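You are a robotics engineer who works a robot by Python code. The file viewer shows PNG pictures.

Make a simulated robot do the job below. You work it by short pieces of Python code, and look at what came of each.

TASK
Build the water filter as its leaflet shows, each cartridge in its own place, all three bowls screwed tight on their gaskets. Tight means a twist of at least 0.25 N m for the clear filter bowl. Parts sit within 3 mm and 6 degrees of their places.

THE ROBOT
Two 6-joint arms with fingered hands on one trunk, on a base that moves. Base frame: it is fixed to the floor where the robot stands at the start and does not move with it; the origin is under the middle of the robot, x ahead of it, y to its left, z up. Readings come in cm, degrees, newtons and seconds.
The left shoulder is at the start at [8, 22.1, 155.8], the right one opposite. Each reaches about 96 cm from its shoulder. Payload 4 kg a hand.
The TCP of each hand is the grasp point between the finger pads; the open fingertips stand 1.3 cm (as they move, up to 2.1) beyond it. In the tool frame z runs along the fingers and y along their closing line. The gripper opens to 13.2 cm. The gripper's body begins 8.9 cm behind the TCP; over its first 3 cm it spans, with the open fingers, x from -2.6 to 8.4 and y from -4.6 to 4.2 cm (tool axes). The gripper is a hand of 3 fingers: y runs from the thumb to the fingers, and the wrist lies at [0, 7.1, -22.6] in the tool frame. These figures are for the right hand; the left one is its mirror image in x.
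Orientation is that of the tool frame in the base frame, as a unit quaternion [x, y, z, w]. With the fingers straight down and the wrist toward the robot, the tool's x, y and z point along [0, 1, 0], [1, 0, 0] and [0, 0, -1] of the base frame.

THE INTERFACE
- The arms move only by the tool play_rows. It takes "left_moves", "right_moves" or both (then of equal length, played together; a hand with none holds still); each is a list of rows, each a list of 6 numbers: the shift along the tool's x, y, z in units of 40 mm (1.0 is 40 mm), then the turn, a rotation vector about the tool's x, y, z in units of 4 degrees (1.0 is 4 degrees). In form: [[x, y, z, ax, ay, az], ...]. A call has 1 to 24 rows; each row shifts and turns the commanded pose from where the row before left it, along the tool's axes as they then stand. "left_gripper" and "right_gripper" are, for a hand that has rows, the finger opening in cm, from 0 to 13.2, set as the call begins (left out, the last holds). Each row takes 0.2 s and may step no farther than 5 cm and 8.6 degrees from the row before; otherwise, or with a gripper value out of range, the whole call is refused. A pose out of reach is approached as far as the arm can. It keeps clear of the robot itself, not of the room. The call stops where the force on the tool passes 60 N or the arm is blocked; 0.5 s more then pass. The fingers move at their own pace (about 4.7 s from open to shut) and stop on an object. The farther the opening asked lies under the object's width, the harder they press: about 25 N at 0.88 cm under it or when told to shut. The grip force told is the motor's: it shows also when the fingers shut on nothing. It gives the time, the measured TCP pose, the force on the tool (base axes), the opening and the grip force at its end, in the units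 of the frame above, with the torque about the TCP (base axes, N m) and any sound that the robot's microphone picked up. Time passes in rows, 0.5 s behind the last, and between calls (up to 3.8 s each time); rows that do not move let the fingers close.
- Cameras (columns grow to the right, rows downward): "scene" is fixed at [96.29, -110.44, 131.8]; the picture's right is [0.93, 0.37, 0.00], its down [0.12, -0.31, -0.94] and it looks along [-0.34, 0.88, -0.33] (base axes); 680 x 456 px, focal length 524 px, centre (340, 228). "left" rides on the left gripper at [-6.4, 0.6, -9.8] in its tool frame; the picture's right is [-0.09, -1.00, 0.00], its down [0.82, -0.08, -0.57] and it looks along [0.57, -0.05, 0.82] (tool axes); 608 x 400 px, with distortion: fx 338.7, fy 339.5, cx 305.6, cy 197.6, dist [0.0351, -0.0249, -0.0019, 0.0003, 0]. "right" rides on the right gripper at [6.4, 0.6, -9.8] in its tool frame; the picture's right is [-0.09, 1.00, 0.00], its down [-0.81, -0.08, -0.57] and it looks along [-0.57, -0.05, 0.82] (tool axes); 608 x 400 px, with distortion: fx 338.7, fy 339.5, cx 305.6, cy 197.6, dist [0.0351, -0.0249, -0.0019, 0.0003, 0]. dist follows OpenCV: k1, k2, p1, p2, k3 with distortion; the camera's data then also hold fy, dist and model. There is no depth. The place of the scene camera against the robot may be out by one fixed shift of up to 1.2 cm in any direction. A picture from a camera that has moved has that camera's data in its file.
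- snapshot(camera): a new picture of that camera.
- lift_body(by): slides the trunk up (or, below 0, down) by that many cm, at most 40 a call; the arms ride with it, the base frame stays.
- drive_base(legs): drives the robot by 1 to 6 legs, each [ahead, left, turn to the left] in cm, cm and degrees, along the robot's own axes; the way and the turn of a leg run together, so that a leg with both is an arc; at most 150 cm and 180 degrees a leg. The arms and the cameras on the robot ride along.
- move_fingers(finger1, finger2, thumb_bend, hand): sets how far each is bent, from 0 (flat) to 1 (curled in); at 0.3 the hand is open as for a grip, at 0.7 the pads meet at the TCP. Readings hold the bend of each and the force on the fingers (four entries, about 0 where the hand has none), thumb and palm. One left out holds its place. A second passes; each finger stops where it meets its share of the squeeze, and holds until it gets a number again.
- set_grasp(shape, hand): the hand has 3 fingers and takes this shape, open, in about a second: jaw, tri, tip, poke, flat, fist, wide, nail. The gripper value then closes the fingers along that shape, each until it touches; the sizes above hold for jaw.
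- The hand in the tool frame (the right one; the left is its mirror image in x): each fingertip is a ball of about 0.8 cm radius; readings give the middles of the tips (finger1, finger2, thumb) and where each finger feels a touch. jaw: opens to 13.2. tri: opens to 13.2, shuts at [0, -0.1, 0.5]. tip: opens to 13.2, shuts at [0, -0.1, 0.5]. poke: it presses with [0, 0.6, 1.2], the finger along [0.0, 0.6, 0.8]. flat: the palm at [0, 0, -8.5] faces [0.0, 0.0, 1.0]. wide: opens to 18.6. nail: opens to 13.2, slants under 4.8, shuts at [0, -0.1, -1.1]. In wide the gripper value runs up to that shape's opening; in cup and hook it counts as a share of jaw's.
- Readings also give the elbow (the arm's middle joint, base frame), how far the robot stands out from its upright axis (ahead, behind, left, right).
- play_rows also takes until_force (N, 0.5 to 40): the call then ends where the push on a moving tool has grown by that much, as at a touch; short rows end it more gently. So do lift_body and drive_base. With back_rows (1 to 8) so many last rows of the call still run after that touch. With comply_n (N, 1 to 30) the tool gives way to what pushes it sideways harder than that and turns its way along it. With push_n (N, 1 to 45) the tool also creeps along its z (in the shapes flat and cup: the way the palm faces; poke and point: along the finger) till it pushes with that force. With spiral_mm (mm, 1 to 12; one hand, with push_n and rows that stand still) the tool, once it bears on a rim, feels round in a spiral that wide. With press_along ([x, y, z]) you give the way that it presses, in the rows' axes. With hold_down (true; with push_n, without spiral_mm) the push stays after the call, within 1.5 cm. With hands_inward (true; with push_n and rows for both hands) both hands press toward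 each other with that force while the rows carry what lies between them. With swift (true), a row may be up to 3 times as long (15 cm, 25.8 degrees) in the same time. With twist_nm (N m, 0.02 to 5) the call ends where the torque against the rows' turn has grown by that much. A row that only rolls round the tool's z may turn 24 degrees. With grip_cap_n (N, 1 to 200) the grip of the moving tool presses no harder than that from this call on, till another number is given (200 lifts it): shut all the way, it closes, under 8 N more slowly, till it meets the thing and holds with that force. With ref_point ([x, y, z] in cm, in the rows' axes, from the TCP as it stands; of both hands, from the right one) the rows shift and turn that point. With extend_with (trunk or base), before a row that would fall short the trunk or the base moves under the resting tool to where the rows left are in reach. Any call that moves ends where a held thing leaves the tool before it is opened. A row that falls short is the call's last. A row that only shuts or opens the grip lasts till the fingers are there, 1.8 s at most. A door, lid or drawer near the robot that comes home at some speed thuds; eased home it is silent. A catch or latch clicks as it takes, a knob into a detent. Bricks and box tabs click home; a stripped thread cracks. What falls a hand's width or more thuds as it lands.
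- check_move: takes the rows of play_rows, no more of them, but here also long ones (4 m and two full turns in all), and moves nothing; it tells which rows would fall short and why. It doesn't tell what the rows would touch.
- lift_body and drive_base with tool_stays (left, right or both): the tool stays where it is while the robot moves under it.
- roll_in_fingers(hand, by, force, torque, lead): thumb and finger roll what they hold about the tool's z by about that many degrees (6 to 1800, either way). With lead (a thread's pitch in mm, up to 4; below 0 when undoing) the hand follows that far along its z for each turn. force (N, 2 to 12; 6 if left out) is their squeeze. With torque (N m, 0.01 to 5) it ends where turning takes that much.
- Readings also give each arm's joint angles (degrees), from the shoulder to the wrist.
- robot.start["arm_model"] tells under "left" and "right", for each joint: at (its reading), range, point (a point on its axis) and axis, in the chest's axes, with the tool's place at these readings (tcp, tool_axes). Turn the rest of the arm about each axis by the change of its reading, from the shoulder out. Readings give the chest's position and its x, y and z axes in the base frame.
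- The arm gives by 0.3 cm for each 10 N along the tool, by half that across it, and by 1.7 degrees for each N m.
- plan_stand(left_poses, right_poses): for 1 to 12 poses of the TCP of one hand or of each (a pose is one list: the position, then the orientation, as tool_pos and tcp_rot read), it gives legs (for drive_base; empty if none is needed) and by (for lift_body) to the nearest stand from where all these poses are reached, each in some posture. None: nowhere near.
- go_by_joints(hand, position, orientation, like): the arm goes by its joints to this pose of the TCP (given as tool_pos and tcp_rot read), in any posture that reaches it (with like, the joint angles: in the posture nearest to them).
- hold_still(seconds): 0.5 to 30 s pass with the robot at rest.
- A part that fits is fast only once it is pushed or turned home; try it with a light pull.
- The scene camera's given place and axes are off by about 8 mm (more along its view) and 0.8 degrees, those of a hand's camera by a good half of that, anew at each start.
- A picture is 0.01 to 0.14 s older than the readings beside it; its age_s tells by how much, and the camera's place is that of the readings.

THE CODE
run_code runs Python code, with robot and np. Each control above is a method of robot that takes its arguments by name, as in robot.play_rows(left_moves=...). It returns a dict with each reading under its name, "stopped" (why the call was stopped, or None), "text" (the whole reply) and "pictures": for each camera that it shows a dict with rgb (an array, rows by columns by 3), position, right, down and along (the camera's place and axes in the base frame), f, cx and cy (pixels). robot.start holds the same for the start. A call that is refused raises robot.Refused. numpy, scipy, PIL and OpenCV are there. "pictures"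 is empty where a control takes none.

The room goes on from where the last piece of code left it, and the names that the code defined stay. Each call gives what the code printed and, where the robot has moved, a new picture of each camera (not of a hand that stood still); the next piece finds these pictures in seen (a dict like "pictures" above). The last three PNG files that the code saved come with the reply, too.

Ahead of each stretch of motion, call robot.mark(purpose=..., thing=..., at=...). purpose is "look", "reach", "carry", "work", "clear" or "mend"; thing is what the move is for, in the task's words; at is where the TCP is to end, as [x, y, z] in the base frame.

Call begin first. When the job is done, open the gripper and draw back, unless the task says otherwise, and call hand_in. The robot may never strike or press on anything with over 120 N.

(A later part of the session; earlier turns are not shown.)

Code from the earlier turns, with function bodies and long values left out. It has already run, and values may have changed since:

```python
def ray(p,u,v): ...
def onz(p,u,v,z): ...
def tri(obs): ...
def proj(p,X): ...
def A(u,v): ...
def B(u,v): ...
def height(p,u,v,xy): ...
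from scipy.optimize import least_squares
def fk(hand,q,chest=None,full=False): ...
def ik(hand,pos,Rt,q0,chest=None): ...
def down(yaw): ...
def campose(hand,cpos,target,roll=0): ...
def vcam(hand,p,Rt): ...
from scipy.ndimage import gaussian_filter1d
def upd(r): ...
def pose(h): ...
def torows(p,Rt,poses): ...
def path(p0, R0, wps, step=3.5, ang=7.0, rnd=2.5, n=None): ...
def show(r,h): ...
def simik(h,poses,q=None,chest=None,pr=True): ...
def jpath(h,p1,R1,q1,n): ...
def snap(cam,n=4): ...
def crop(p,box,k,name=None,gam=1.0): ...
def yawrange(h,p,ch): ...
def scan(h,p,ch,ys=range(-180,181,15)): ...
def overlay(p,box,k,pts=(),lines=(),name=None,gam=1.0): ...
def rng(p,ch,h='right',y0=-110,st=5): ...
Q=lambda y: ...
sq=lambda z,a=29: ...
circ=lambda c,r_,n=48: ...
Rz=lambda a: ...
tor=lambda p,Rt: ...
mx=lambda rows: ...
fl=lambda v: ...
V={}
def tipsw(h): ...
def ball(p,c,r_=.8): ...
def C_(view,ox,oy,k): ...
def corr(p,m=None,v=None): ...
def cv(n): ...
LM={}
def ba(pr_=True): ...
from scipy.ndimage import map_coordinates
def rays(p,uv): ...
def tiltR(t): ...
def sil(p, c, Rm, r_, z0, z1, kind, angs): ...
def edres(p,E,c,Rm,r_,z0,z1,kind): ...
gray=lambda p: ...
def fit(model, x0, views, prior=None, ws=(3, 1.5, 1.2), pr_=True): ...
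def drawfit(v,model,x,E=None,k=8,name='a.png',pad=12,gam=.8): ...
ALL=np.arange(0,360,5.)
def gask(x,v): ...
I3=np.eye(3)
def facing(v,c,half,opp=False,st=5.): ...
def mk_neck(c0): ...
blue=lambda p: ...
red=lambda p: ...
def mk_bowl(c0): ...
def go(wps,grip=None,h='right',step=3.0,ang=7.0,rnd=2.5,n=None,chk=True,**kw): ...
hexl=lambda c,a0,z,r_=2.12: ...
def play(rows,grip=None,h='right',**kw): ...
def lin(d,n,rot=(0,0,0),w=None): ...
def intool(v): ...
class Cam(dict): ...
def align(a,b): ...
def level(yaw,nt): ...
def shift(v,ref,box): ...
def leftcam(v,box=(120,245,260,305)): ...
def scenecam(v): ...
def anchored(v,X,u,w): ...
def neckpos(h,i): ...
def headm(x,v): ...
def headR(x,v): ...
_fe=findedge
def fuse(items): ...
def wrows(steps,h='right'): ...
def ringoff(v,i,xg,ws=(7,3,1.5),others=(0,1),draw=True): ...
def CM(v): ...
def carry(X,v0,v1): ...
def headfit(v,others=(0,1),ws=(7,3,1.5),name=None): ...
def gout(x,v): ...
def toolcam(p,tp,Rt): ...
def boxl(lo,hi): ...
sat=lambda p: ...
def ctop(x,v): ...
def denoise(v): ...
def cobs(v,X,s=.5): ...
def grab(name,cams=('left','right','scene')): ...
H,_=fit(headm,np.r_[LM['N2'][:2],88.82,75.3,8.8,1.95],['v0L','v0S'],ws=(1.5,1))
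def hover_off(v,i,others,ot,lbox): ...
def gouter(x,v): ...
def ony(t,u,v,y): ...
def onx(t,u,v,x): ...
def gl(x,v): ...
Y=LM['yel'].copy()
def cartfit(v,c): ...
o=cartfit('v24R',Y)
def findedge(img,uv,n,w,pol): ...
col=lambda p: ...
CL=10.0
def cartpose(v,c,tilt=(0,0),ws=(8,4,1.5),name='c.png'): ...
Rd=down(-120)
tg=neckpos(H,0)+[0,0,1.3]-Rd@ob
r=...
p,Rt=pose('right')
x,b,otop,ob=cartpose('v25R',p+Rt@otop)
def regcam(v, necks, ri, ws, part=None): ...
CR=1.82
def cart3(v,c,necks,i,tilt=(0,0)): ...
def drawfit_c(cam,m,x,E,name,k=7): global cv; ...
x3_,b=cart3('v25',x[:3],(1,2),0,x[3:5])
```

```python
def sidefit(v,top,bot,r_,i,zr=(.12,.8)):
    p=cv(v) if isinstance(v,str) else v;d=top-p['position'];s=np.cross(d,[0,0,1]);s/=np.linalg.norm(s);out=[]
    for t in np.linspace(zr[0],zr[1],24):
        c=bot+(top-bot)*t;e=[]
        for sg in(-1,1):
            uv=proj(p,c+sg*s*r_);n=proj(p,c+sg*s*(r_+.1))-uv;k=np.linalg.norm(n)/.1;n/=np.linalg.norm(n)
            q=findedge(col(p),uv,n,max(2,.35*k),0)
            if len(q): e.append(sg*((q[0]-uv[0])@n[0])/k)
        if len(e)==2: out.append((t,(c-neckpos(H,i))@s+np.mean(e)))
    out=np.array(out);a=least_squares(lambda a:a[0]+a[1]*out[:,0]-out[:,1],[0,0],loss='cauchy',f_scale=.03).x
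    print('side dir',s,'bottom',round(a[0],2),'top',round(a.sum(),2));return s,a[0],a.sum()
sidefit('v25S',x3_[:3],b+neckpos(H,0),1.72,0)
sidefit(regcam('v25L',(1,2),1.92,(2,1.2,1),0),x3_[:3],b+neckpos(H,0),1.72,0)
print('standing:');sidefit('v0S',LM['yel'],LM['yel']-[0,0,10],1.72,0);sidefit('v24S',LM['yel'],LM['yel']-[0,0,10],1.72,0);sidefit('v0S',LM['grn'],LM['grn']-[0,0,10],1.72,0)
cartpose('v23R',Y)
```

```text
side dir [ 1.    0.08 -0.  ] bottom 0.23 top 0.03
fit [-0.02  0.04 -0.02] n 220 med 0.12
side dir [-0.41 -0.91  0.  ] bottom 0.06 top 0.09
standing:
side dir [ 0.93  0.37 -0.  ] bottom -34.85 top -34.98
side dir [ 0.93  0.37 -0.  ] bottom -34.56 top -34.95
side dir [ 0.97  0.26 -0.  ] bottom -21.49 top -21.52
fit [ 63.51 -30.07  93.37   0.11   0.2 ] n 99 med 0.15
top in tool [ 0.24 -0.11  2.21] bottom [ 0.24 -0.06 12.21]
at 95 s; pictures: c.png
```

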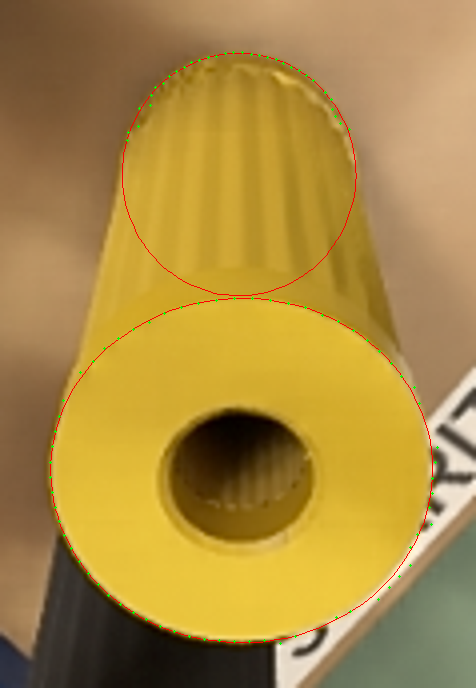

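```python
def insert_rows(botoff,tilt,ob,dzs,nfix=2):
    # rows that null the foot's offset and the lean within nfix rows while going down by dzs
    p,Rt=pose('right');b0=p+Rt@ob;ps=[];z=0
    for k,dz in enumerate(dzs):
        u=min(1,(k+1.4)/(nfix+.4));z+=dz
        R2=tiltR(-u*np.array(tilt))@Rt;ps.append((b0-np.r_[u*botoff[:2],z]-R2@ob,R2))
    return torows(p,Rt,ps)
r=play(insert_rows(b,[-.65,-1.5],ob,[.25,.4,.4,.4,.45,.45,.4,.3,.25,.2]),until_force=5)
grab('v26');p,Rt=pose('right')
x,b=cart3('v26',p+Rt@otop,(1,2),0)
crop(V['v26L'],(130,90,290,280),5,'b.png',.8)
```

```text
t 97.6 stopped: stopped in row 10 (right hand): the force on the tool changed by as much as was asked; the commanded pose now lies on the row's line, as far along as the tool got | pos [87.34, 4.71, 96.34] rot [0.966, -0.259, -0.014, -0.001] F [-1.1, -0.8, 2.3] T [0.0, -0.02, 0.05] open 2.8 grip 11.8 q [11.4, 17.7, 0.0, 70.8, 31.6, -62.6, 127.3]
tips [[1.16, 1.96, 0.54], [-1.23, 2.02, 0.53], [0.05, -2.15, 0.33]] ff [5.3, 7.8, 0.0, 0.0, 12.0, 0.1] {'right_touch': [[0.87, 1.41, 0.44], [-0.77, 1.74, 0.46], [-0.08, -1.62, 0.29]], "right joints allow a turn about the tool's z of": [30.0, -100.0], 'stopped in row 10 (right hand)': "the force on the tool changed by as much as was asked; the commanded pose now lies on the row's line, as far along as the tool got"}
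fit [ 0.02 -0.15 -0.06] n 69 med 0.09
fit [-0.15  0.01  0.09] n 218 med 0.15
fit [87.23  4.9  97.41 -0.47  0.17  1.82 10.  ] n 111 med 0.15
fit [87.16  4.95 97.31 -0.48  0.16  1.84 10.08] n 211 med 0.22
bottom R [ 0.04  0.03 -1.41] both [-0.03  0.07 -1.58] top [-0.    0.15  8.49]
at 98 s; pictures: scene, right, a.png, b.png
```

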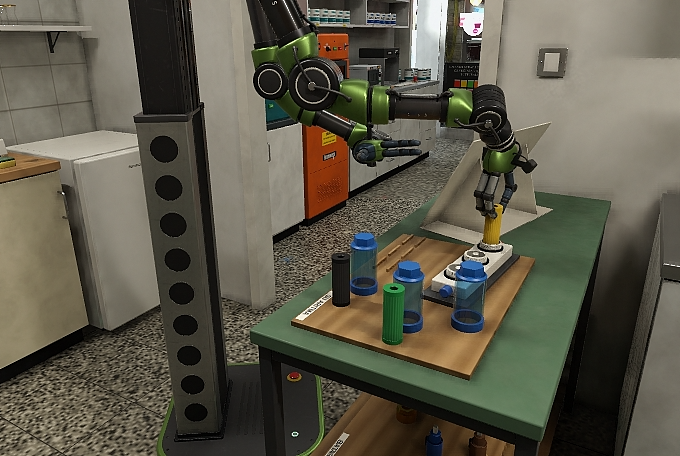

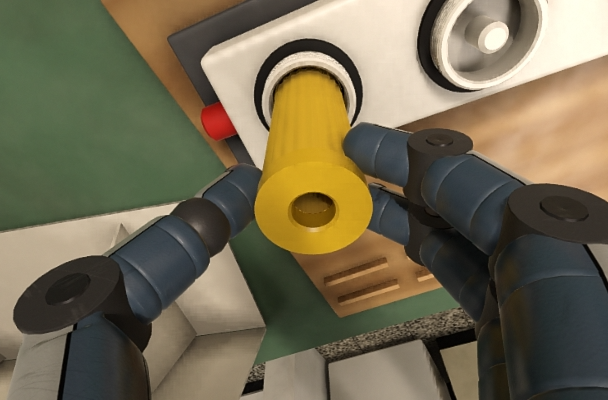

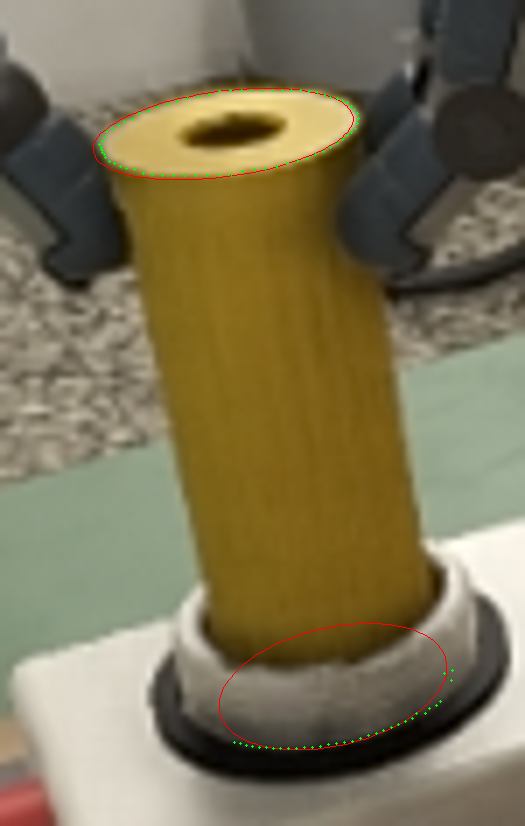

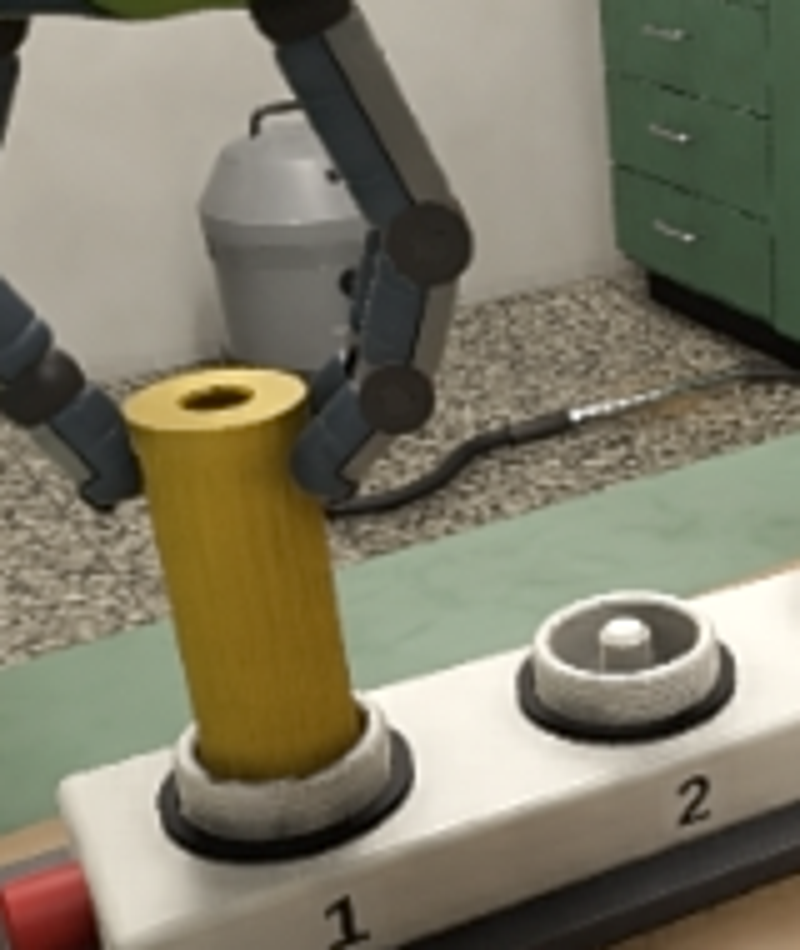

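```python
cR=regcam('v13R',(0,1),1.96,(6,3,1.5));N=neckpos(H,1)
def floor(x,v): return [(N-[0,0,x[0]],I3,1.96,0,0,'in',facing(v,N,60,True,2.),0,gray),(N-[0,0,x[1]],I3,.62,0,0,'in',facing(v,N,60,False,6.),0,gray)]
overlay(cR,(200,90,420,280),6,[],[circ(N-[0,0,1.6],1.96),circ(N-[0,0,1.6],.62),circ(N,1.96)],'a.png',1.2)
```

```text
fit [ 0.01 -0.04  0.01] n 152 med 0.25
at 98 s; pictures: a.png
```

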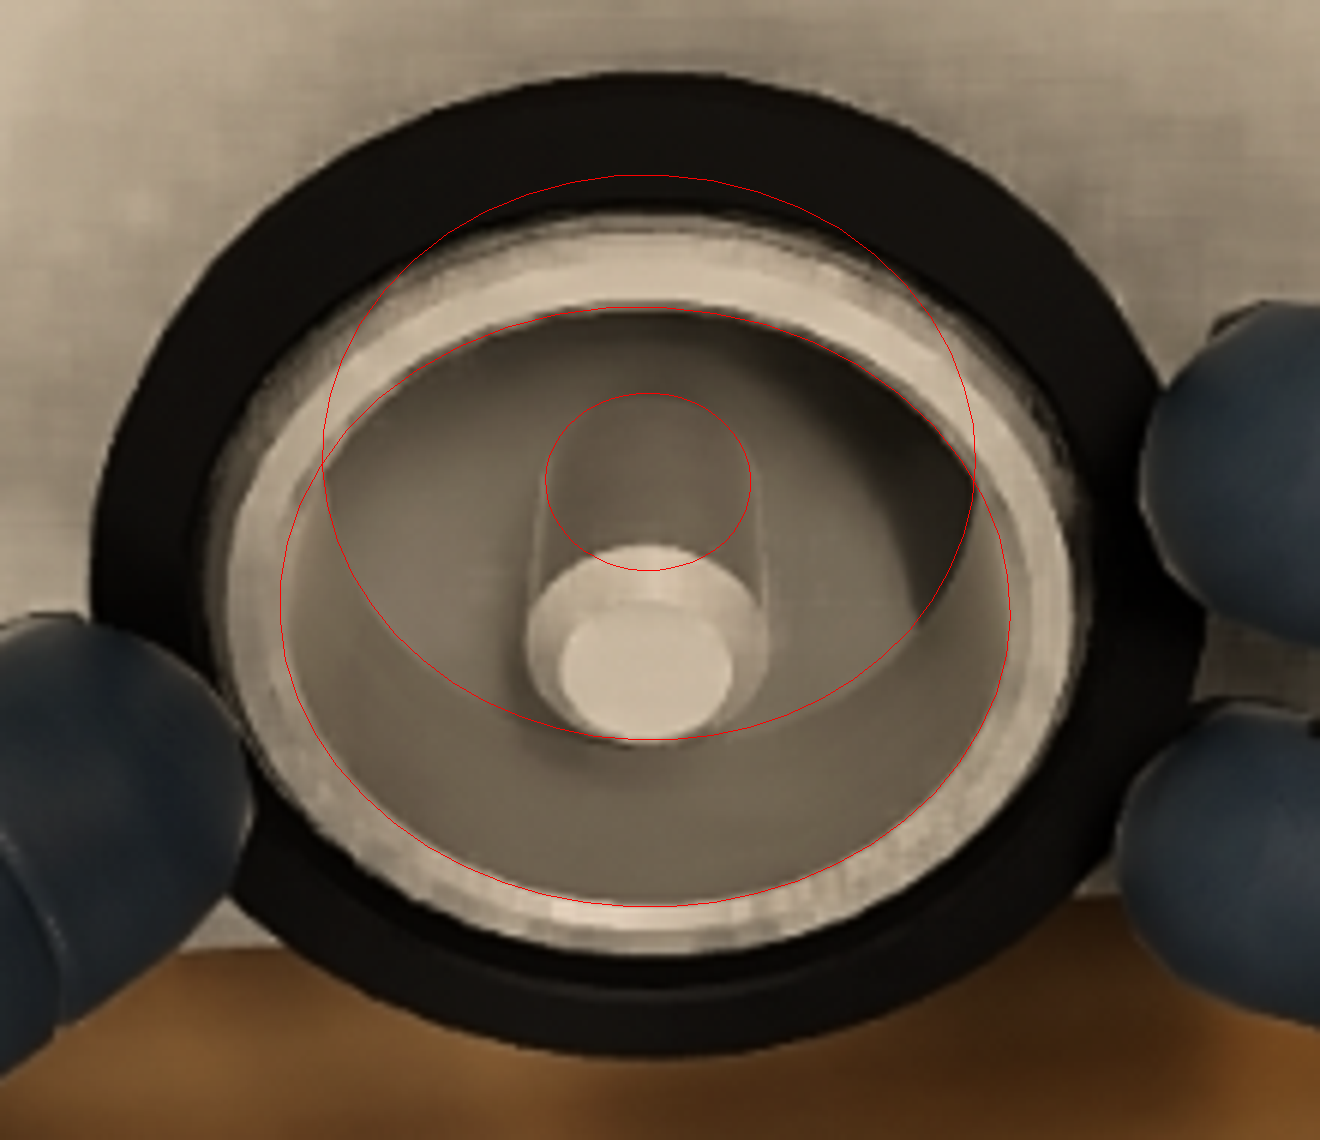

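```python
robot.mark(purpose='work',thing='yellow cartridge',at=fl(pose('right')[0]))
r=play(wrows([[0,0,-.15],[0,0,-.15]]),until_force=7)
K=LM['blk'].copy();p,Rt=pose('right')
robot.mark(purpose='clear',thing='yellow cartridge',at=fl(p+[0,0,4]))
r=play(list(np.zeros((1,6)))+wrows([[0,0,.7],[0,0,1.5],[0,0,1.6],[-.3,-.4,.9]]),grip=5.4)
grab('v27');p,Rt=pose('right')
robot.mark(purpose='reach',thing='black cartridge',at=fl(K-[0,0,1.1]))
r=go([(K+[2.5,1,6.3],down(-152)),(K+[0,0,2.6],down(-157))],step=3.2)
grab('v28');x,b,otop,ob=cartpose('v28R',K+[0,0,.1])
crop(V['v28L'],(130,90,290,280),5,'b.png',.8)
```

```text
t 98.4 stopped: None | pos [87.33, 4.71, 96.19] rot [0.965, -0.26, -0.013, -0.002] F [1.2, 0.2, 8.2] T [0.0, 0.0, 0.02] open 2.8 grip 11.8 q [11.4, 17.6, 0.0, 70.7, 31.7, -62.3, 127.1]
tips [[1.16, 1.96, 0.54], [-1.23, 2.02, 0.53], [0.05, -2.15, 0.33]] ff [5.6, 7.5, 0.0, 0.0, 13.0, 0.0] {'right_touch': [[0.85, 1.36, 0.49], [-0.79, 1.71, 0.48], [-0.12, -1.63, 0.29]], "right joints allow a turn about the tool's z of": [30.0, -100.0]}
t 101.5 stopped: None | pos [86.85, 4.35, 100.57] rot [0.965, -0.26, -0.013, -0.002] F [-0.4, 0.1, -0.3] T [0.01, 0.0, 0.01] open 5.37 grip 0.1 q [11.7, 16.2, 0.0, 80.0, 30.0, -69.3, 131.3]
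tips [[1.19, 3.41, 0.47], [-1.27, 3.55, 0.55], [-0.02, -3.57, 0.33]] ff [0.0, 0.0, 0.1, 0.0, 0.0, 0.0] {"right joints allow a turn about the tool's z of": [30.0, -90.0]}
t 105.0 stopped: None | pos [62.07, -24.99, 96.09] rot [0.835, -0.551, -0.002, 0.001] F [0.1, 0.3, 0.4] T [-0.01, -0.03, 0.01] open 5.37 grip 0.0 q [61.9, -22.8, 0.0, 113.0, 35.6, -70.7, 115.2]
{"right joints allow a turn about the tool's z of": [20.0, -70.0]}
fit [ 62.19 -24.79  93.42   0.12  -0.03] n 107 med 0.09
top in tool [-0.12 -0.14  2.67] bottom [-0.12 -0.19 12.67]
at 105 s; pictures: scene, right, c.png, b.png
```

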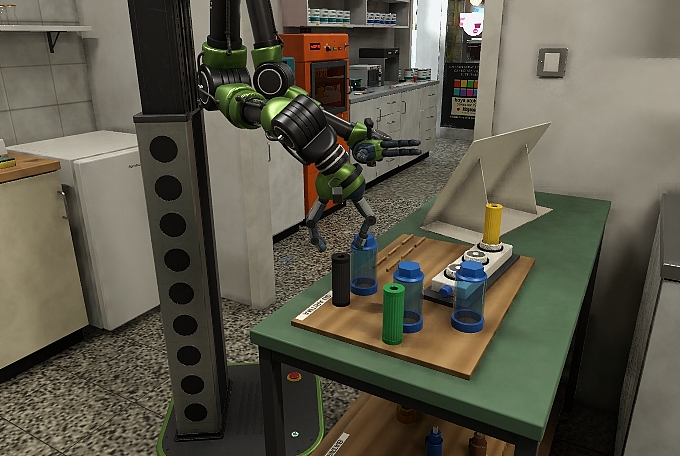

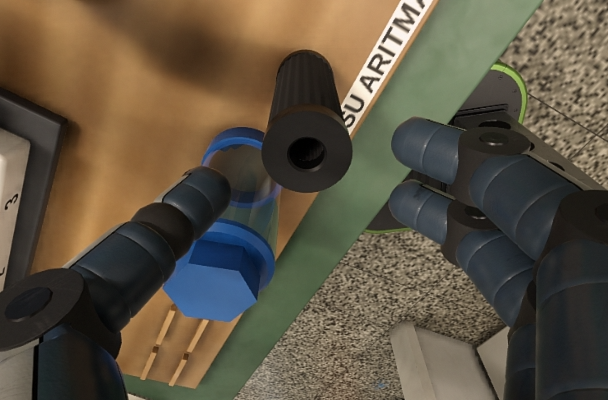

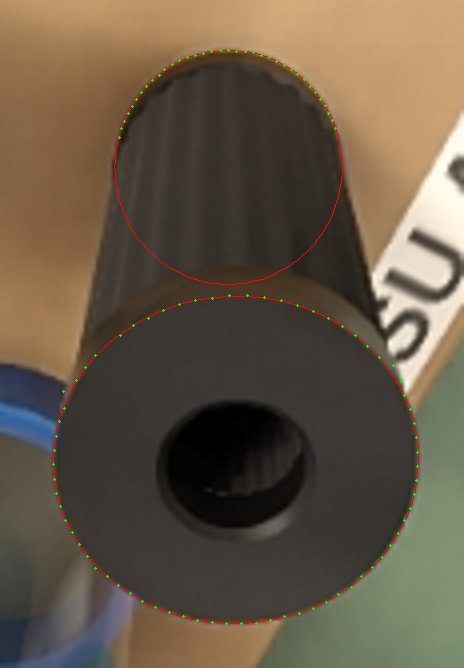

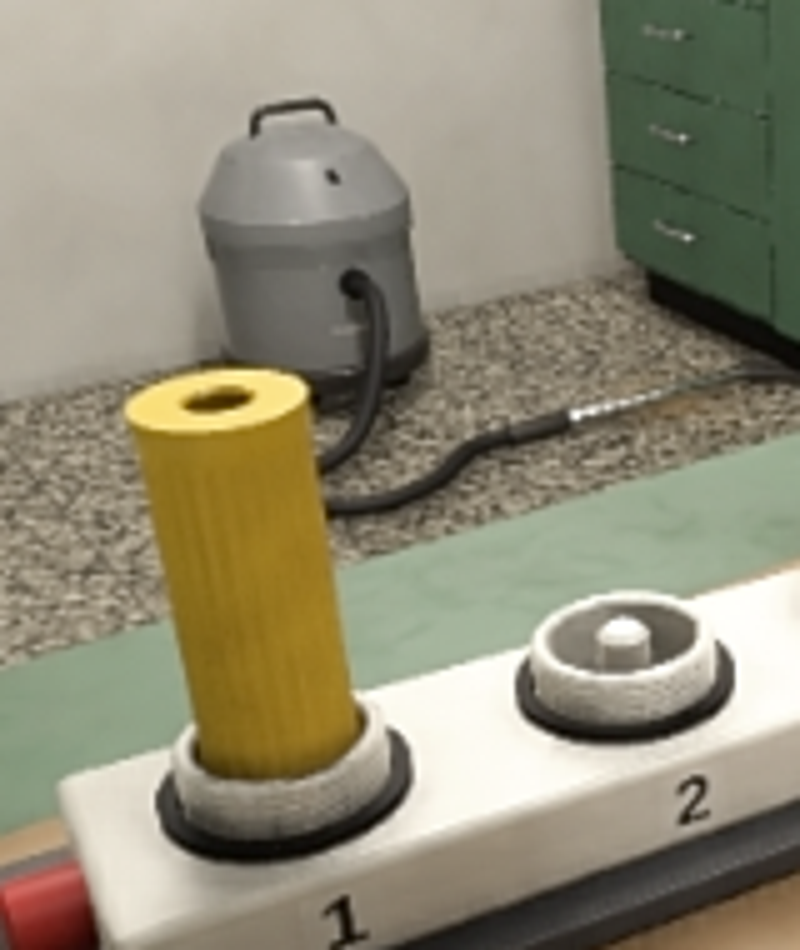

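```python
def pickcart(v,otop):
    r=play(lin([otop[0]+.06,otop[1]-.1,otop[2]+1.05],4,w=[.7,1.1,1,.5]))
    r=play(np.zeros((3,6)),grip=0,grip_cap_n=12)
    assert 2.4<r['right_opening']<3.8
    grab(v);p,Rt=pose('right');return cartpose(v+'R',p+Rt@[-.1,.1,-1.05])
x,b,otop,ob=pickcart('v29',otop)
p,Rt=pose('right')
robot.mark(purpose='carry',thing='black cartridge',at=fl(neckpos(H,1)+[0,0,7.5]))
Rd=level(-132,(otop-ob)/CL);tg=neckpos(H,1)+[0,0,1.3]-Rd@ob
r=go([(p+[.4,-.1,2.5],Rt),(p+[7.5,0,7],down(-150)),([73.5,-17.5,100.6],down(-142)),(tg+[-2,-1,1.7],Rd),(tg,Rd)],step=2.6)
grab('v30');p,Rt=pose('right');x,b,otop,ob=cartpose('v30R',p+Rt@otop)
def regcam(v,necks,ri,ws,part=None):
    parts=[] if part is None else list(np.atleast_1d(part))
    def hm(x,vv):
        L=[(neckpos(H,j)+x,I3,ri,0,0,'in',np.arange(0,360,4.),1,gray) for j in necks]
        L+=[(neckpos(H,j)+x,I3,ri,0,0,'in',facing(vv,neckpos(H,j),55,st=3.),1,gray) for j in parts]
        return L
    x,E=fit(hm,np.zeros(3),[v],prior=[.15,.15,.15],ws=ws);d=Cam(cv(v));d['position']=d['position']-x;return d
x3_,b=cart3('v30',x[:3],(2,),1,x[3:5])
sidefit('v30S',x3_[:3],b+neckpos(H,1),1.72,1)
```

```text
t 106.3 stopped: None | pos [62.41, -24.95, 92.28] rot [0.835, -0.551, -0.002, 0.001] F [0.0, 0.2, 0.2] T [-0.03, -0.02, 0.02] open 5.37 grip 0.0 q [61.5, -21.6, 0.0, 105.8, 36.9, -65.6, 111.7]
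tips [[1.19, 3.41, 0.47], [-1.27, 3.55, 0.55], [-0.02, -3.57, 0.33]] ff [0.0, 0.2, 0.0, 0.0, 0.0, 0.0] {"right joints allow a turn about the tool's z of": [30.0, -80.0]}
t 108.8 stopped: None | pos [62.41, -24.96, 92.25] rot [0.835, -0.551, -0.002, 0.001] F [0.7, 0.2, 0.6] T [0.02, 0.01, -0.02] open 2.84 grip 10.7 q [61.5, -21.6, 0.0, 105.8, 36.9, -65.6, 111.7]
tips [[1.19, 1.98, 0.49], [-1.19, 2.32, 0.52], [0.04, -1.99, 0.33]] ff [3.8, 4.4, 0.1, 0.0, 7.8, 0.1] {'left_mean force': [0.09, 0.13, 0.03], 'right_mean force': [0.02, 0.26, 0.2], 'right_touch': [[0.8, 1.59, 0.54], [-0.98, 1.68, 0.49], [-0.2, -1.52, 0.27]], "right joints allow a turn about the tool's z of": [30.0, -80.0]}
fit [ 62.38 -25.35  93.94   3.05   0.19] n 88 med 0.33
top in tool [ 0.35  0.19 -1.7 ] bottom [-0.13 -0.02  8.29]
t 112.7 stopped: None | pos [84.81, -3.32, 98.48] rot [0.933, -0.359, 0.018, 0.018] F [-0.4, 0.5, -0.1] T [0.0, -0.02, -0.03] open 2.84 grip 11.8 q [17.4, 7.8, 0.0, 87.8, 23.9, -64.4, 135.6]
{'right_touch': [[0.83, 1.64, 0.53], [-1.04, 1.67, 0.51], [-0.12, -1.47, 0.33]], "right joints allow a turn about the tool's z of": [20.0, -90.0]}
fit [ 84.96  -3.65 100.24   0.14  -0.62] n 85 med 0.26
top in tool [ 0.35  0.25 -1.72] bottom [-0.05 -0.05  8.27]
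fit [ 0.06 -0.08  0.03] n 42 med 0.1
fit [-0.02 -0.06  0.05] n 130 med 0.12
fit [ 84.96  -3.66 100.37  -1.61  -2.1    1.82  10.  ] n 104 med 0.33
fit [ 84.88  -3.58 100.21  -1.6   -2.11   1.86  10.22] n 150 med 0.35
bottom R [ 0.37 -0.21  1.56] both [ 0.3  -0.14  1.18] top [-0.08  0.15 11.39]
side dir [ 0.99  0.1  -0.  ] bottom -0.01 top -0.44
at 113 s; pictures: scene, right, c.png, a.png
```

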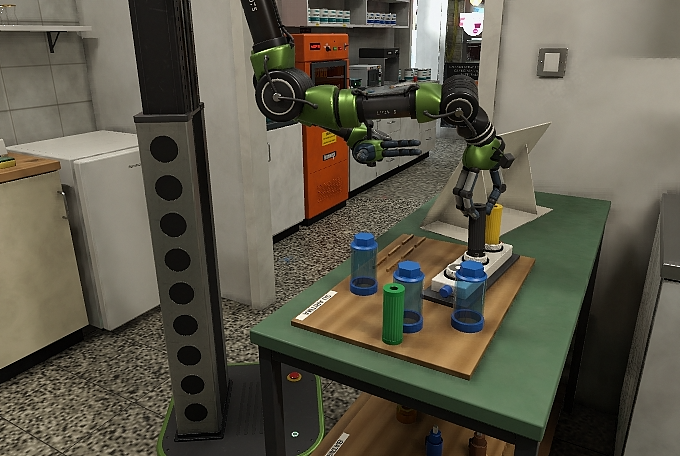

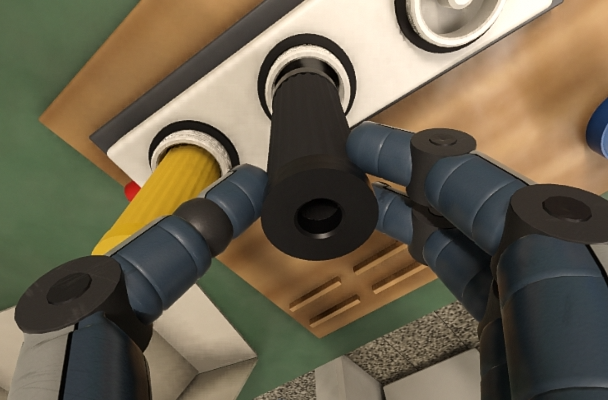

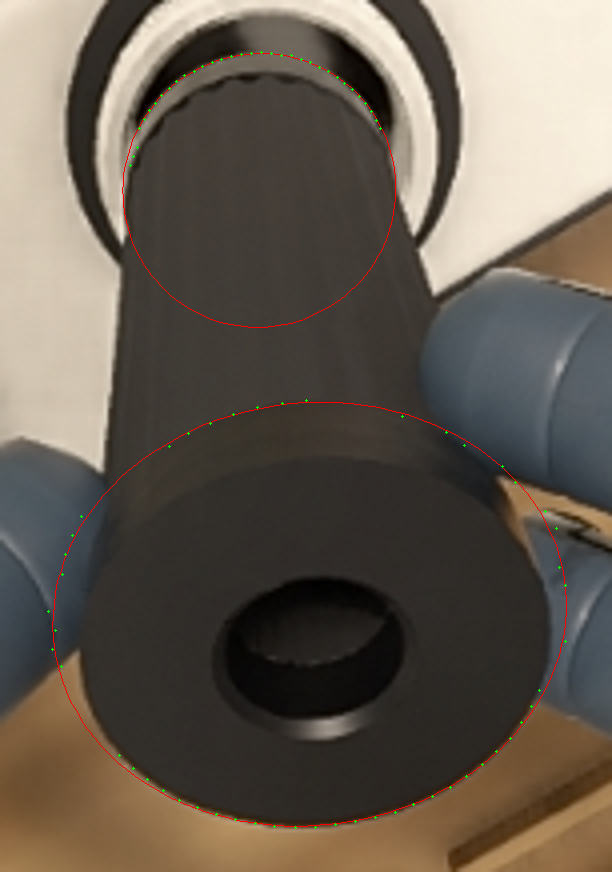

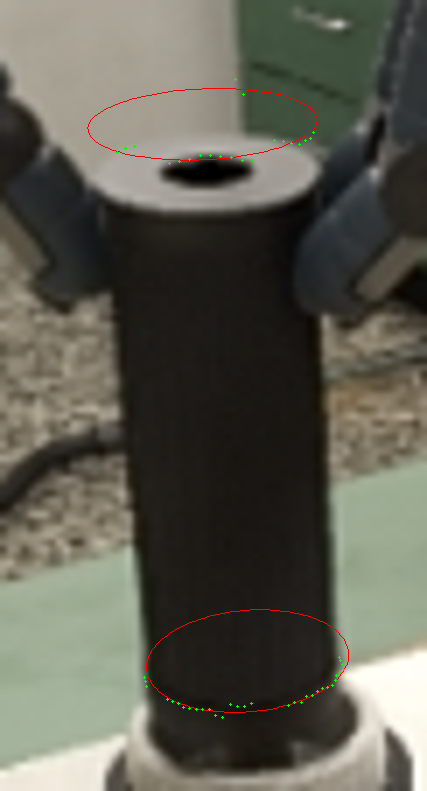

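```python
p,Rt=pose('right');cR=cv('v30R')
o_,d_=ray(cR,319.5,215.5);c_=o_+d_*((p+Rt@[0,0,-1.05]-o_)@Rt[:,2])/(d_@Rt[:,2])
def tilt_of(n): return np.degrees([-np.arcsin(n[1]),np.arcsin(n[0])])
b_=p+Rt@[.15,-.05,8.95];n_=(c_-b_)/np.linalg.norm(c_-b_)
x,b,otop,ob=cartpose('v30R',c_,tilt_of(n_),ws=(3,2,1.2))
def cart3(v,c,necks,i,tilt=(0,0),parts=(),lnecks=None):
    cR=regcam(v+'R',necks,1.96,(4,2,1.2),list(parts)+[i]);cL=regcam(v+'L',necks,1.92,(2,1.2,1),list(parts)+[i])
    def m(x,vv):
        Rm=tiltR(x[3:5]);return [(x[:3],Rm,x[5],0,0,'out',ALL,0,col),(x[:3],Rm,x[5],-x[6],-x[6],'out',facing(vv,c,80,st=4.),0,col)]
    x,E=fit(m,np.r_[c+cR['position']-cv(v+'R')['position'],tilt,CR,CL],[cR],prior=[9,9,9,9,9,.001,.001],ws=(2,1.5,1.2));bR=x[:3]-x[6]*tiltR(x[3:5])[:,2]-neckpos(H,i)
    x,E=fit(m,x,[cR,cL],prior=[9,9,9,9,9,.01,.01],ws=(2,1.5,1.2));b=x[:3]-x[6]*tiltR(x[3:5])[:,2]-neckpos(H,i)
    drawfit_c(cL,m,x,E,'a.png');print('bottom R',bR,'both',b,'top',x[:3]-neckpos(H,i));sidefit(cL,x[:3],b+neckpos(H,i),1.72,i);return x,b
x3_,b=cart3('v30',x[:3],(2,),1,x[3:5],parts=(0,))
sidefit('v30S',x3_[:3],b+neckpos(H,1),1.72,1)
```

```text
fit [84.61 -3.32 99.89 -3.98 -4.33] n 97 med 0.35
top in tool [-0.15  0.24 -1.38] bottom [0.41 0.04 8.6 ]
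fit [ 0.1  -0.06  0.13] n 116 med 0.23
fit [-0.03 -0.04  0.07] n 167 med 0.15
fit [84.47 -3.22 99.68 -4.04 -4.44  1.82 10.  ] n 106 med 0.33
fit [84.42 -3.21 99.6  -4.06 -4.63  1.82 10.  ] n 198 med 0.47
bottom R [ 0.28 -0.2   0.92] both [ 0.27 -0.19  0.84] top [-0.54  0.52 10.78]
side dir [-0.6 -0.8  0. ] bottom -0.15 top -0.09
side dir [ 0.99  0.11 -0.  ] bottom 0.0 top -0.42
at 113 s; pictures: c.png, a.png
```

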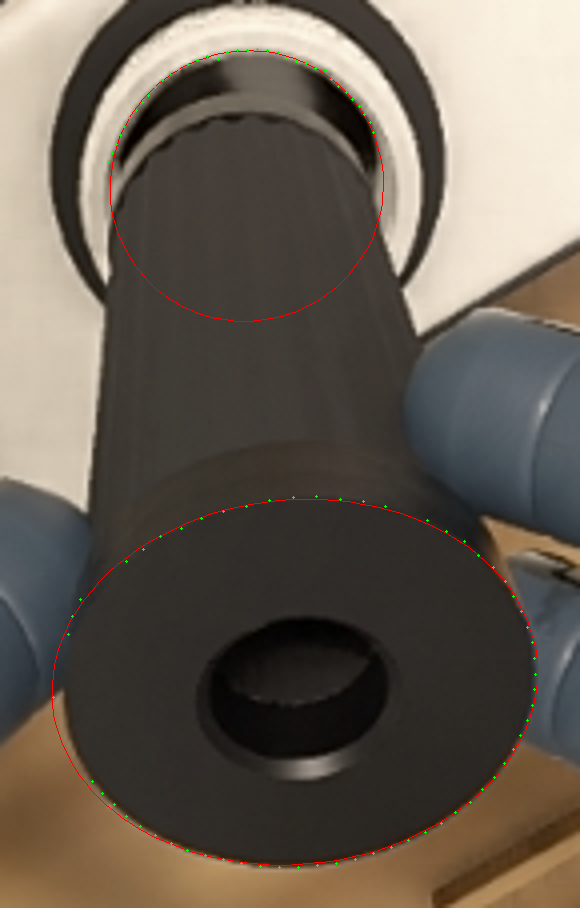

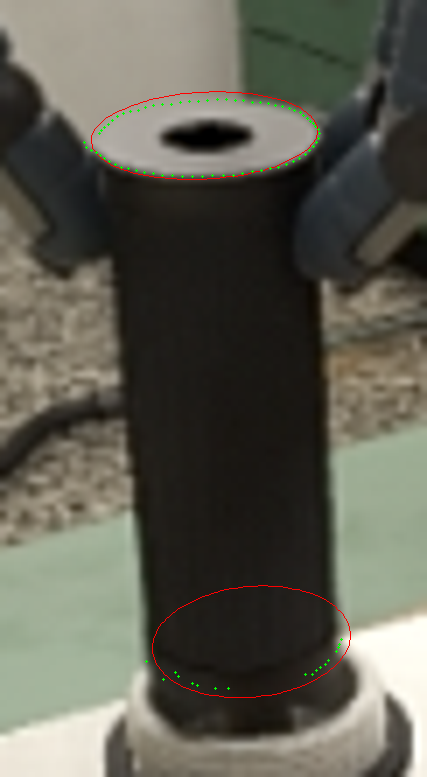

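```python
c_=p+Rt@[-.2,.28,-1.25];b_=p+Rt@[-.17,-.03,8.75];n_=(c_-b_)/np.linalg.norm(c_-b_)
x,b,otop,ob=cartpose('v30R',c_,tilt_of(n_),ws=(2,1.5,1.2))
x3_,b=cart3('v30',x[:3],(2,),1,x[3:5],parts=(0,))
for s in ([.99,.11,0],[-.6,-.8,0]): print(b@s,(x3_[:3]-neckpos(H,1))@s)
```

```text
fit [84.47 -3.25 99.68 -1.85 -3.08] n 101 med 0.09
top in tool [-0.31  0.27 -1.18] bottom [-0.16 -0.06  8.81]
fit [ 0.1  -0.06  0.13] n 116 med 0.23
fit [-0.03 -0.04  0.07] n 167 med 0.15
fit [84.33 -3.15 99.46 -1.96 -3.18  1.82 10.  ] n 113 med 0.11
fit [84.38 -3.2  99.55 -1.84 -3.06  1.8  10.  ] n 200 med 0.12
bottom R [-0.08  0.23  0.66] both [-0.05  0.21  0.75] top [-0.58  0.53 10.73]
side dir [-0.6 -0.8  0. ] bottom -0.16 top -0.09
-0.024804855750183555 -0.5184361389411017
-0.13628268668266622 -0.07238007799144593
at 113 s; pictures: c.png, a.png
```

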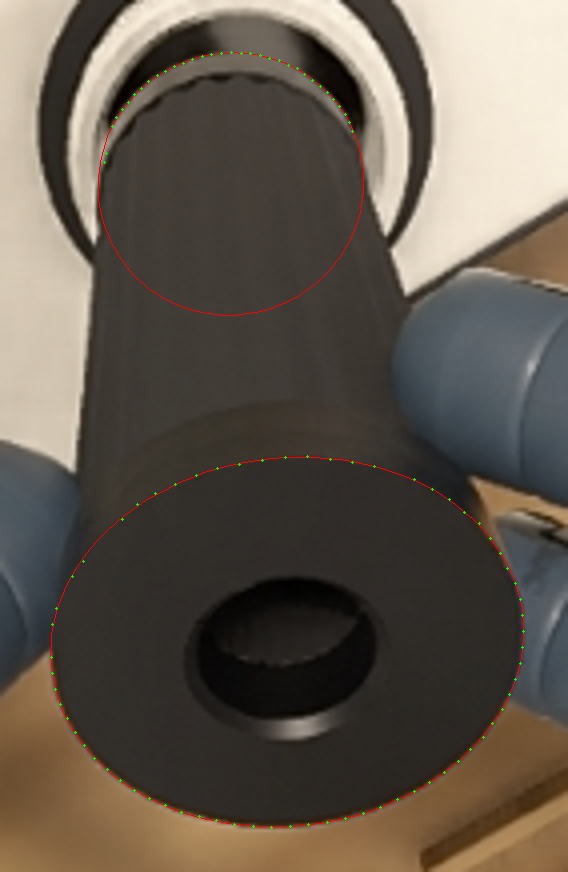

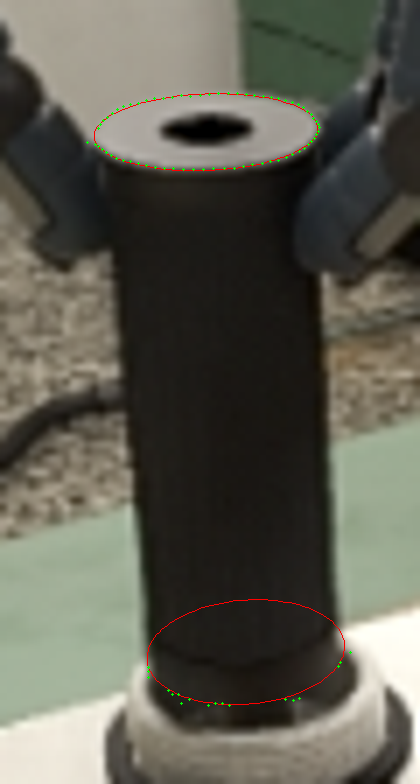

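```python
def seatcart(name,b,tilt,ob,dzs):
    z0=(pose('right')[0]+pose('right')[1]@ob)[2]
    r=play(insert_rows(b,tilt,ob,dzs),until_force=5)
    robot.mark(purpose='work',thing=name,at=fl(pose('right')[0]))
    dep=z0-(pose('right')[0]+pose('right')[1]@ob)[2]-b[2];print('depth',dep)
    assert dep>1.25
    r=play(wrows([[0,0,-.15],[0,0,-.15]]),until_force=7);p,Rt=pose('right')
    robot.mark(purpose='clear',thing=name,at=fl(p+[0,0,4.5]))
    r=play(list(np.zeros((1,6)))+wrows([[0,0,.7],[0,0,1.5],[0,0,1.6],[-.2,-.4,.9]]),grip=5.4)
seatcart('black cartridge',np.array([-.04,.21,.72]),[-1.85,-3.0],ob,[.1,.25,.35,.4,.45,.4,.3,.25,.2,.15])
grab('v31');Gn=LM['grn'].copy()
robot.mark(purpose='reach',thing='green cartridge',at=fl(Gn-[0,0,1.1]))
r=go([(Gn+[.3,.5,6.6],down(-156)),(Gn+[0,0,2.6],down(-160))],step=3.2,rnd=2)
grab('v32');x,b,otop,ob=cartpose('v32R',Gn+[0,0,.1],ws=(6,3,1.2))
crop(V['v32L'],(130,110,360,280),5,'b.png',.8)
```

```text
t 115.2 stopped: stopped in row 10 (right hand): the force on the tool changed by as much as was asked; the commanded pose now lies on the row's line, as far along as the tool got | pos [85.38, -3.8, 96.15] rot [0.934, -0.358, -0.01, 0.015] F [-0.4, 0.3, 1.2] T [0.02, -0.02, 0.0] open 2.62 grip 12.0 q [19.2, 10.3, 0.0, 81.0, 27.0, -63.5, 133.1]
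tips [[1.19, 1.98, 0.49], [-1.18, 2.14, 0.49], [0.04, -2.22, 0.37]] ff [4.9, 5.6, 0.0, 0.1, 9.8, 0.1] {'right_touch': [[0.69, 1.52, 0.57], [-1.02, 1.71, 0.51], [-0.15, -1.41, 0.43]], "right joints allow a turn about the tool's z of": [30.0, -110.0], 'stopped in row 10 (right hand)': "the force on the tool changed by as much as was asked; the commanded pose now lies on the row's line, as far along as the tool got"}
depth 1.6341098624364025
t 115.9 stopped: None | pos [85.27, -3.83, 96.12] rot [0.933, -0.359, -0.009, 0.014] F [0.5, -1.0, 4.3] T [0.03, -0.03, 0.0] open 2.62 grip 12.3 q [19.1, 10.2, 0.0, 80.9, 27.0, -63.2, 133.1]
tips [[1.19, 1.98, 0.49], [-1.18, 2.14, 0.49], [0.01, -2.09, 0.55]] ff [5.4, 5.8, 0.0, 0.1, 10.1, 0.1] {'right_touch': [[0.66, 1.58, 0.5], [-0.96, 1.7, 0.4], [-0.25, -1.54, 0.4]], "right joints allow a turn about the tool's z of": [30.0, -110.0]}
t 119.3 stopped: None | pos [85.11, -4.4, 100.43] rot [0.933, -0.359, -0.009, 0.015] F [0.7, 0.1, -0.9] T [0.01, -0.02, 0.02] open 5.35 grip 0.1 q [19.7, 9.6, 0.0, 88.9, 25.8, -70.2, 136.2]
tips [[1.22, 3.55, 0.49], [-1.23, 3.49, 0.46], [-0.07, -3.56, 0.4]] ff [0.0, 0.0, 0.0, 0.0, 0.0, 0.0] {"right joints allow a turn about the tool's z of": [30.0, -80.0]}
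t 122.4 stopped: None | pos [75.57, -34.07, 95.79] rot [0.819, -0.574, -0.003, -0.002] F [0.3, 0.0, -0.4] T [0.02, 0.02, -0.04] open 5.35 grip 0.0 q [61.3, 1.4, 0.0, 90.8, 34.2, -70.4, 119.7]
{"right joints allow a turn about the tool's z of": [40.0, -80.0]}
fit [ 75.41 -34.1   93.31   0.05   0.06] n 108 med 0.09
top in tool [-0.05  0.14  2.51] bottom [ 0.01  0.14 12.51]
at 122 s; pictures: scene, right, c.png, b.png
```

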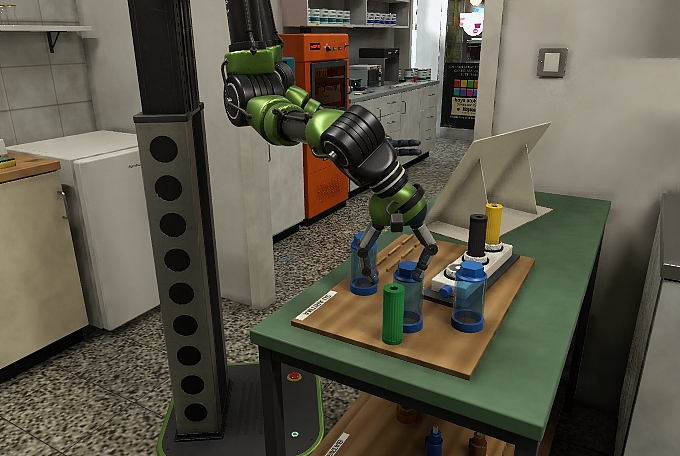

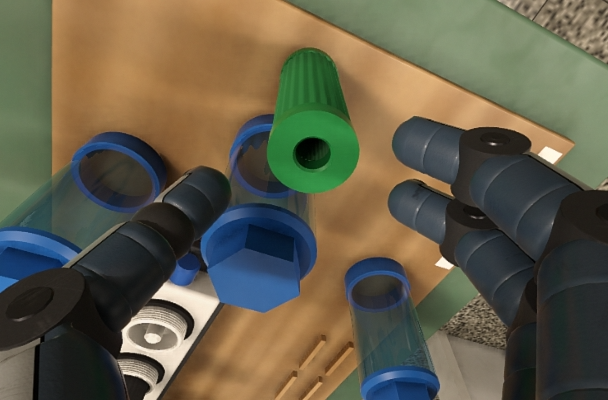

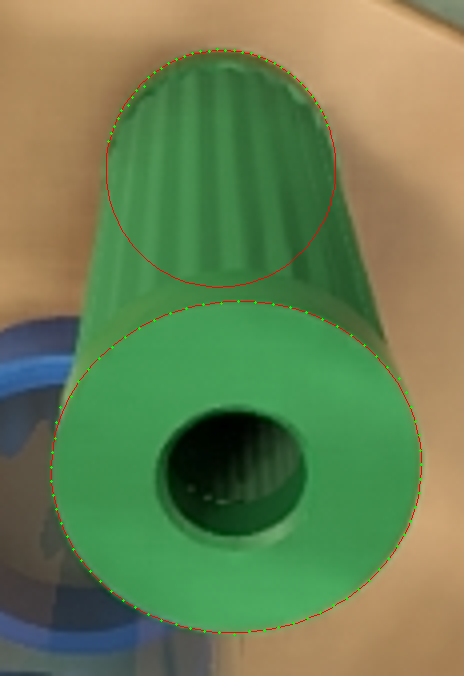

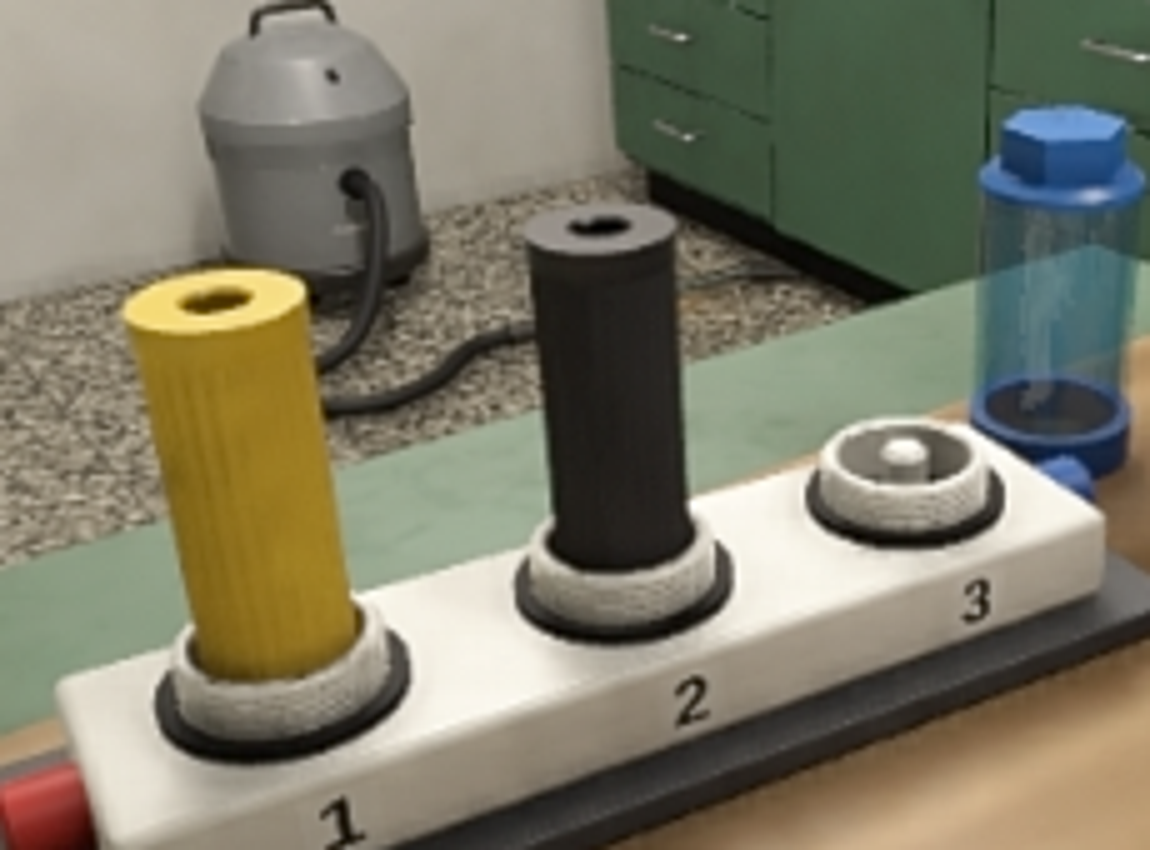

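```python
r=play(lin([otop[0]+.03,otop[1]-.1,otop[2]+1.05],4,w=[.7,1.1,1,.5]))
r=play(np.zeros((3,6)),grip=0,grip_cap_n=12)
assert 2.4<r['right_opening']<3.8
grab('v33');p,Rt=pose('right');x,b,otop,ob=cartpose('v33R',p+Rt@[-.1,.12,-1.1],ws=(6,3,1.2))
assert abs(otop[2]+1.1)<.35 and np.abs(x[3:5]).max()<2.5
robot.mark(purpose='carry',thing='green cartridge',at=fl(neckpos(H,2)+[0,0,7.4]))
Rd=level(-140,(otop-ob)/CL);tg=neckpos(H,2)+[0,0,1.3]-Rd@ob
r=go([(p+[0,-.5,5],Rt),(p+[.1,-.5,13.8],down(-155)),([79,-23.5,105.8],down(-147)),(tg+[-.3,-1,2.2],Rd),(tg,Rd)],step=2.6,rnd=2)
grab('v34');p,Rt=pose('right');x,b,otop,ob=cartpose('v34R',p+Rt@otop,ws=(3,2,1.2))
x3_,b=cart3('v34',x[:3],(),2,x[3:5],parts=(0,1))
```

```text
t 123.7 stopped: None | pos [75.53, -34.16, 92.45] rot [0.819, -0.574, -0.003, -0.002] F [-0.3, -0.4, 0.2] T [-0.01, 0.0, 0.0] open 5.35 grip 0.1 q [61.2, 2.1, 0.0, 84.1, 35.6, -65.4, 116.0]
tips [[1.22, 3.55, 0.49], [-1.23, 3.49, 0.46], [-0.07, -3.56, 0.4]] ff [0.0, 0.1, 0.1, 0.0, 0.1, 0.1] {"right joints allow a turn about the tool's z of": [40.0, -100.0]}
t 125.6 stopped: None | pos [75.52, -34.13, 92.43] rot [0.819, -0.574, -0.003, -0.001] F [0.4, 0.2, -0.7] T [0.03, -0.01, 0.01] open 2.75 grip 12.0 q [61.2, 2.1, 0.0, 84.1, 35.6, -65.3, 116.0]
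tips [[1.17, 2.1, 0.56], [-1.19, 2.24, 0.53], [-0.07, -2.1, 0.31]] ff [5.0, 6.3, 0.0, 0.1, 10.9, 0.1] {'left_mean force': [-0.08, 0.06, 0.15], 'right_mean force': [0.02, 0.08, 0.15], 'right_touch': [[0.94, 1.61, 0.45], [-1.02, 1.64, 0.49], [-0.1, -1.43, 0.44]], "right joints allow a turn about the tool's z of": [40.0, -100.0]}
fit [ 75.32 -34.12  93.45   0.08  -1.3 ] n 106 med 0.1
top in tool [-0.08  0.23 -1.1 ] bottom [ 0.05 -0.01  8.89]
t 129.6 stopped: None | pos [82.88, -12.17, 98.71] rot [0.908, -0.42, -0.011, 0.007] F [0.5, 0.7, -1.1] T [0.02, 0.03, 0.0] open 2.74 grip 11.5 q [29.7, 4.4, 0.0, 92.5, 28.0, -69.7, 133.1]
{'right_touch': [[0.87, 1.53, 0.45], [-0.96, 1.6, 0.46], [-0.05, -1.55, 0.38]], "right joints allow a turn about the tool's z of": [30.0, -80.0]}
fit [ 82.63 -12.15  99.87   0.09   0.65] n 102 med 0.1
top in tool [-0.11  0.18 -1.12] bottom [-0.05  0.04  8.88]
fit [ 0.13 -0.06  0.11] n 100 med 0.23
fit [-0.   -0.06  0.02] n 112 med 0.2
fit [ 82.46 -12.04  99.68  -0.02   0.56   1.82  10.  ] n 112 med 0.1
fit [ 82.54 -12.14  99.84   0.17   0.7    1.78  10.  ] n 222 med 0.14
bottom R [-0.4   0.2   0.87] both [-0.35  0.13  1.02] top [-0.23  0.1  11.02]
side dir [-0.74 -0.67  0.  ] bottom 0.1 top 0.13
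at 130 s; pictures: scene, right, c.png, a.png
```

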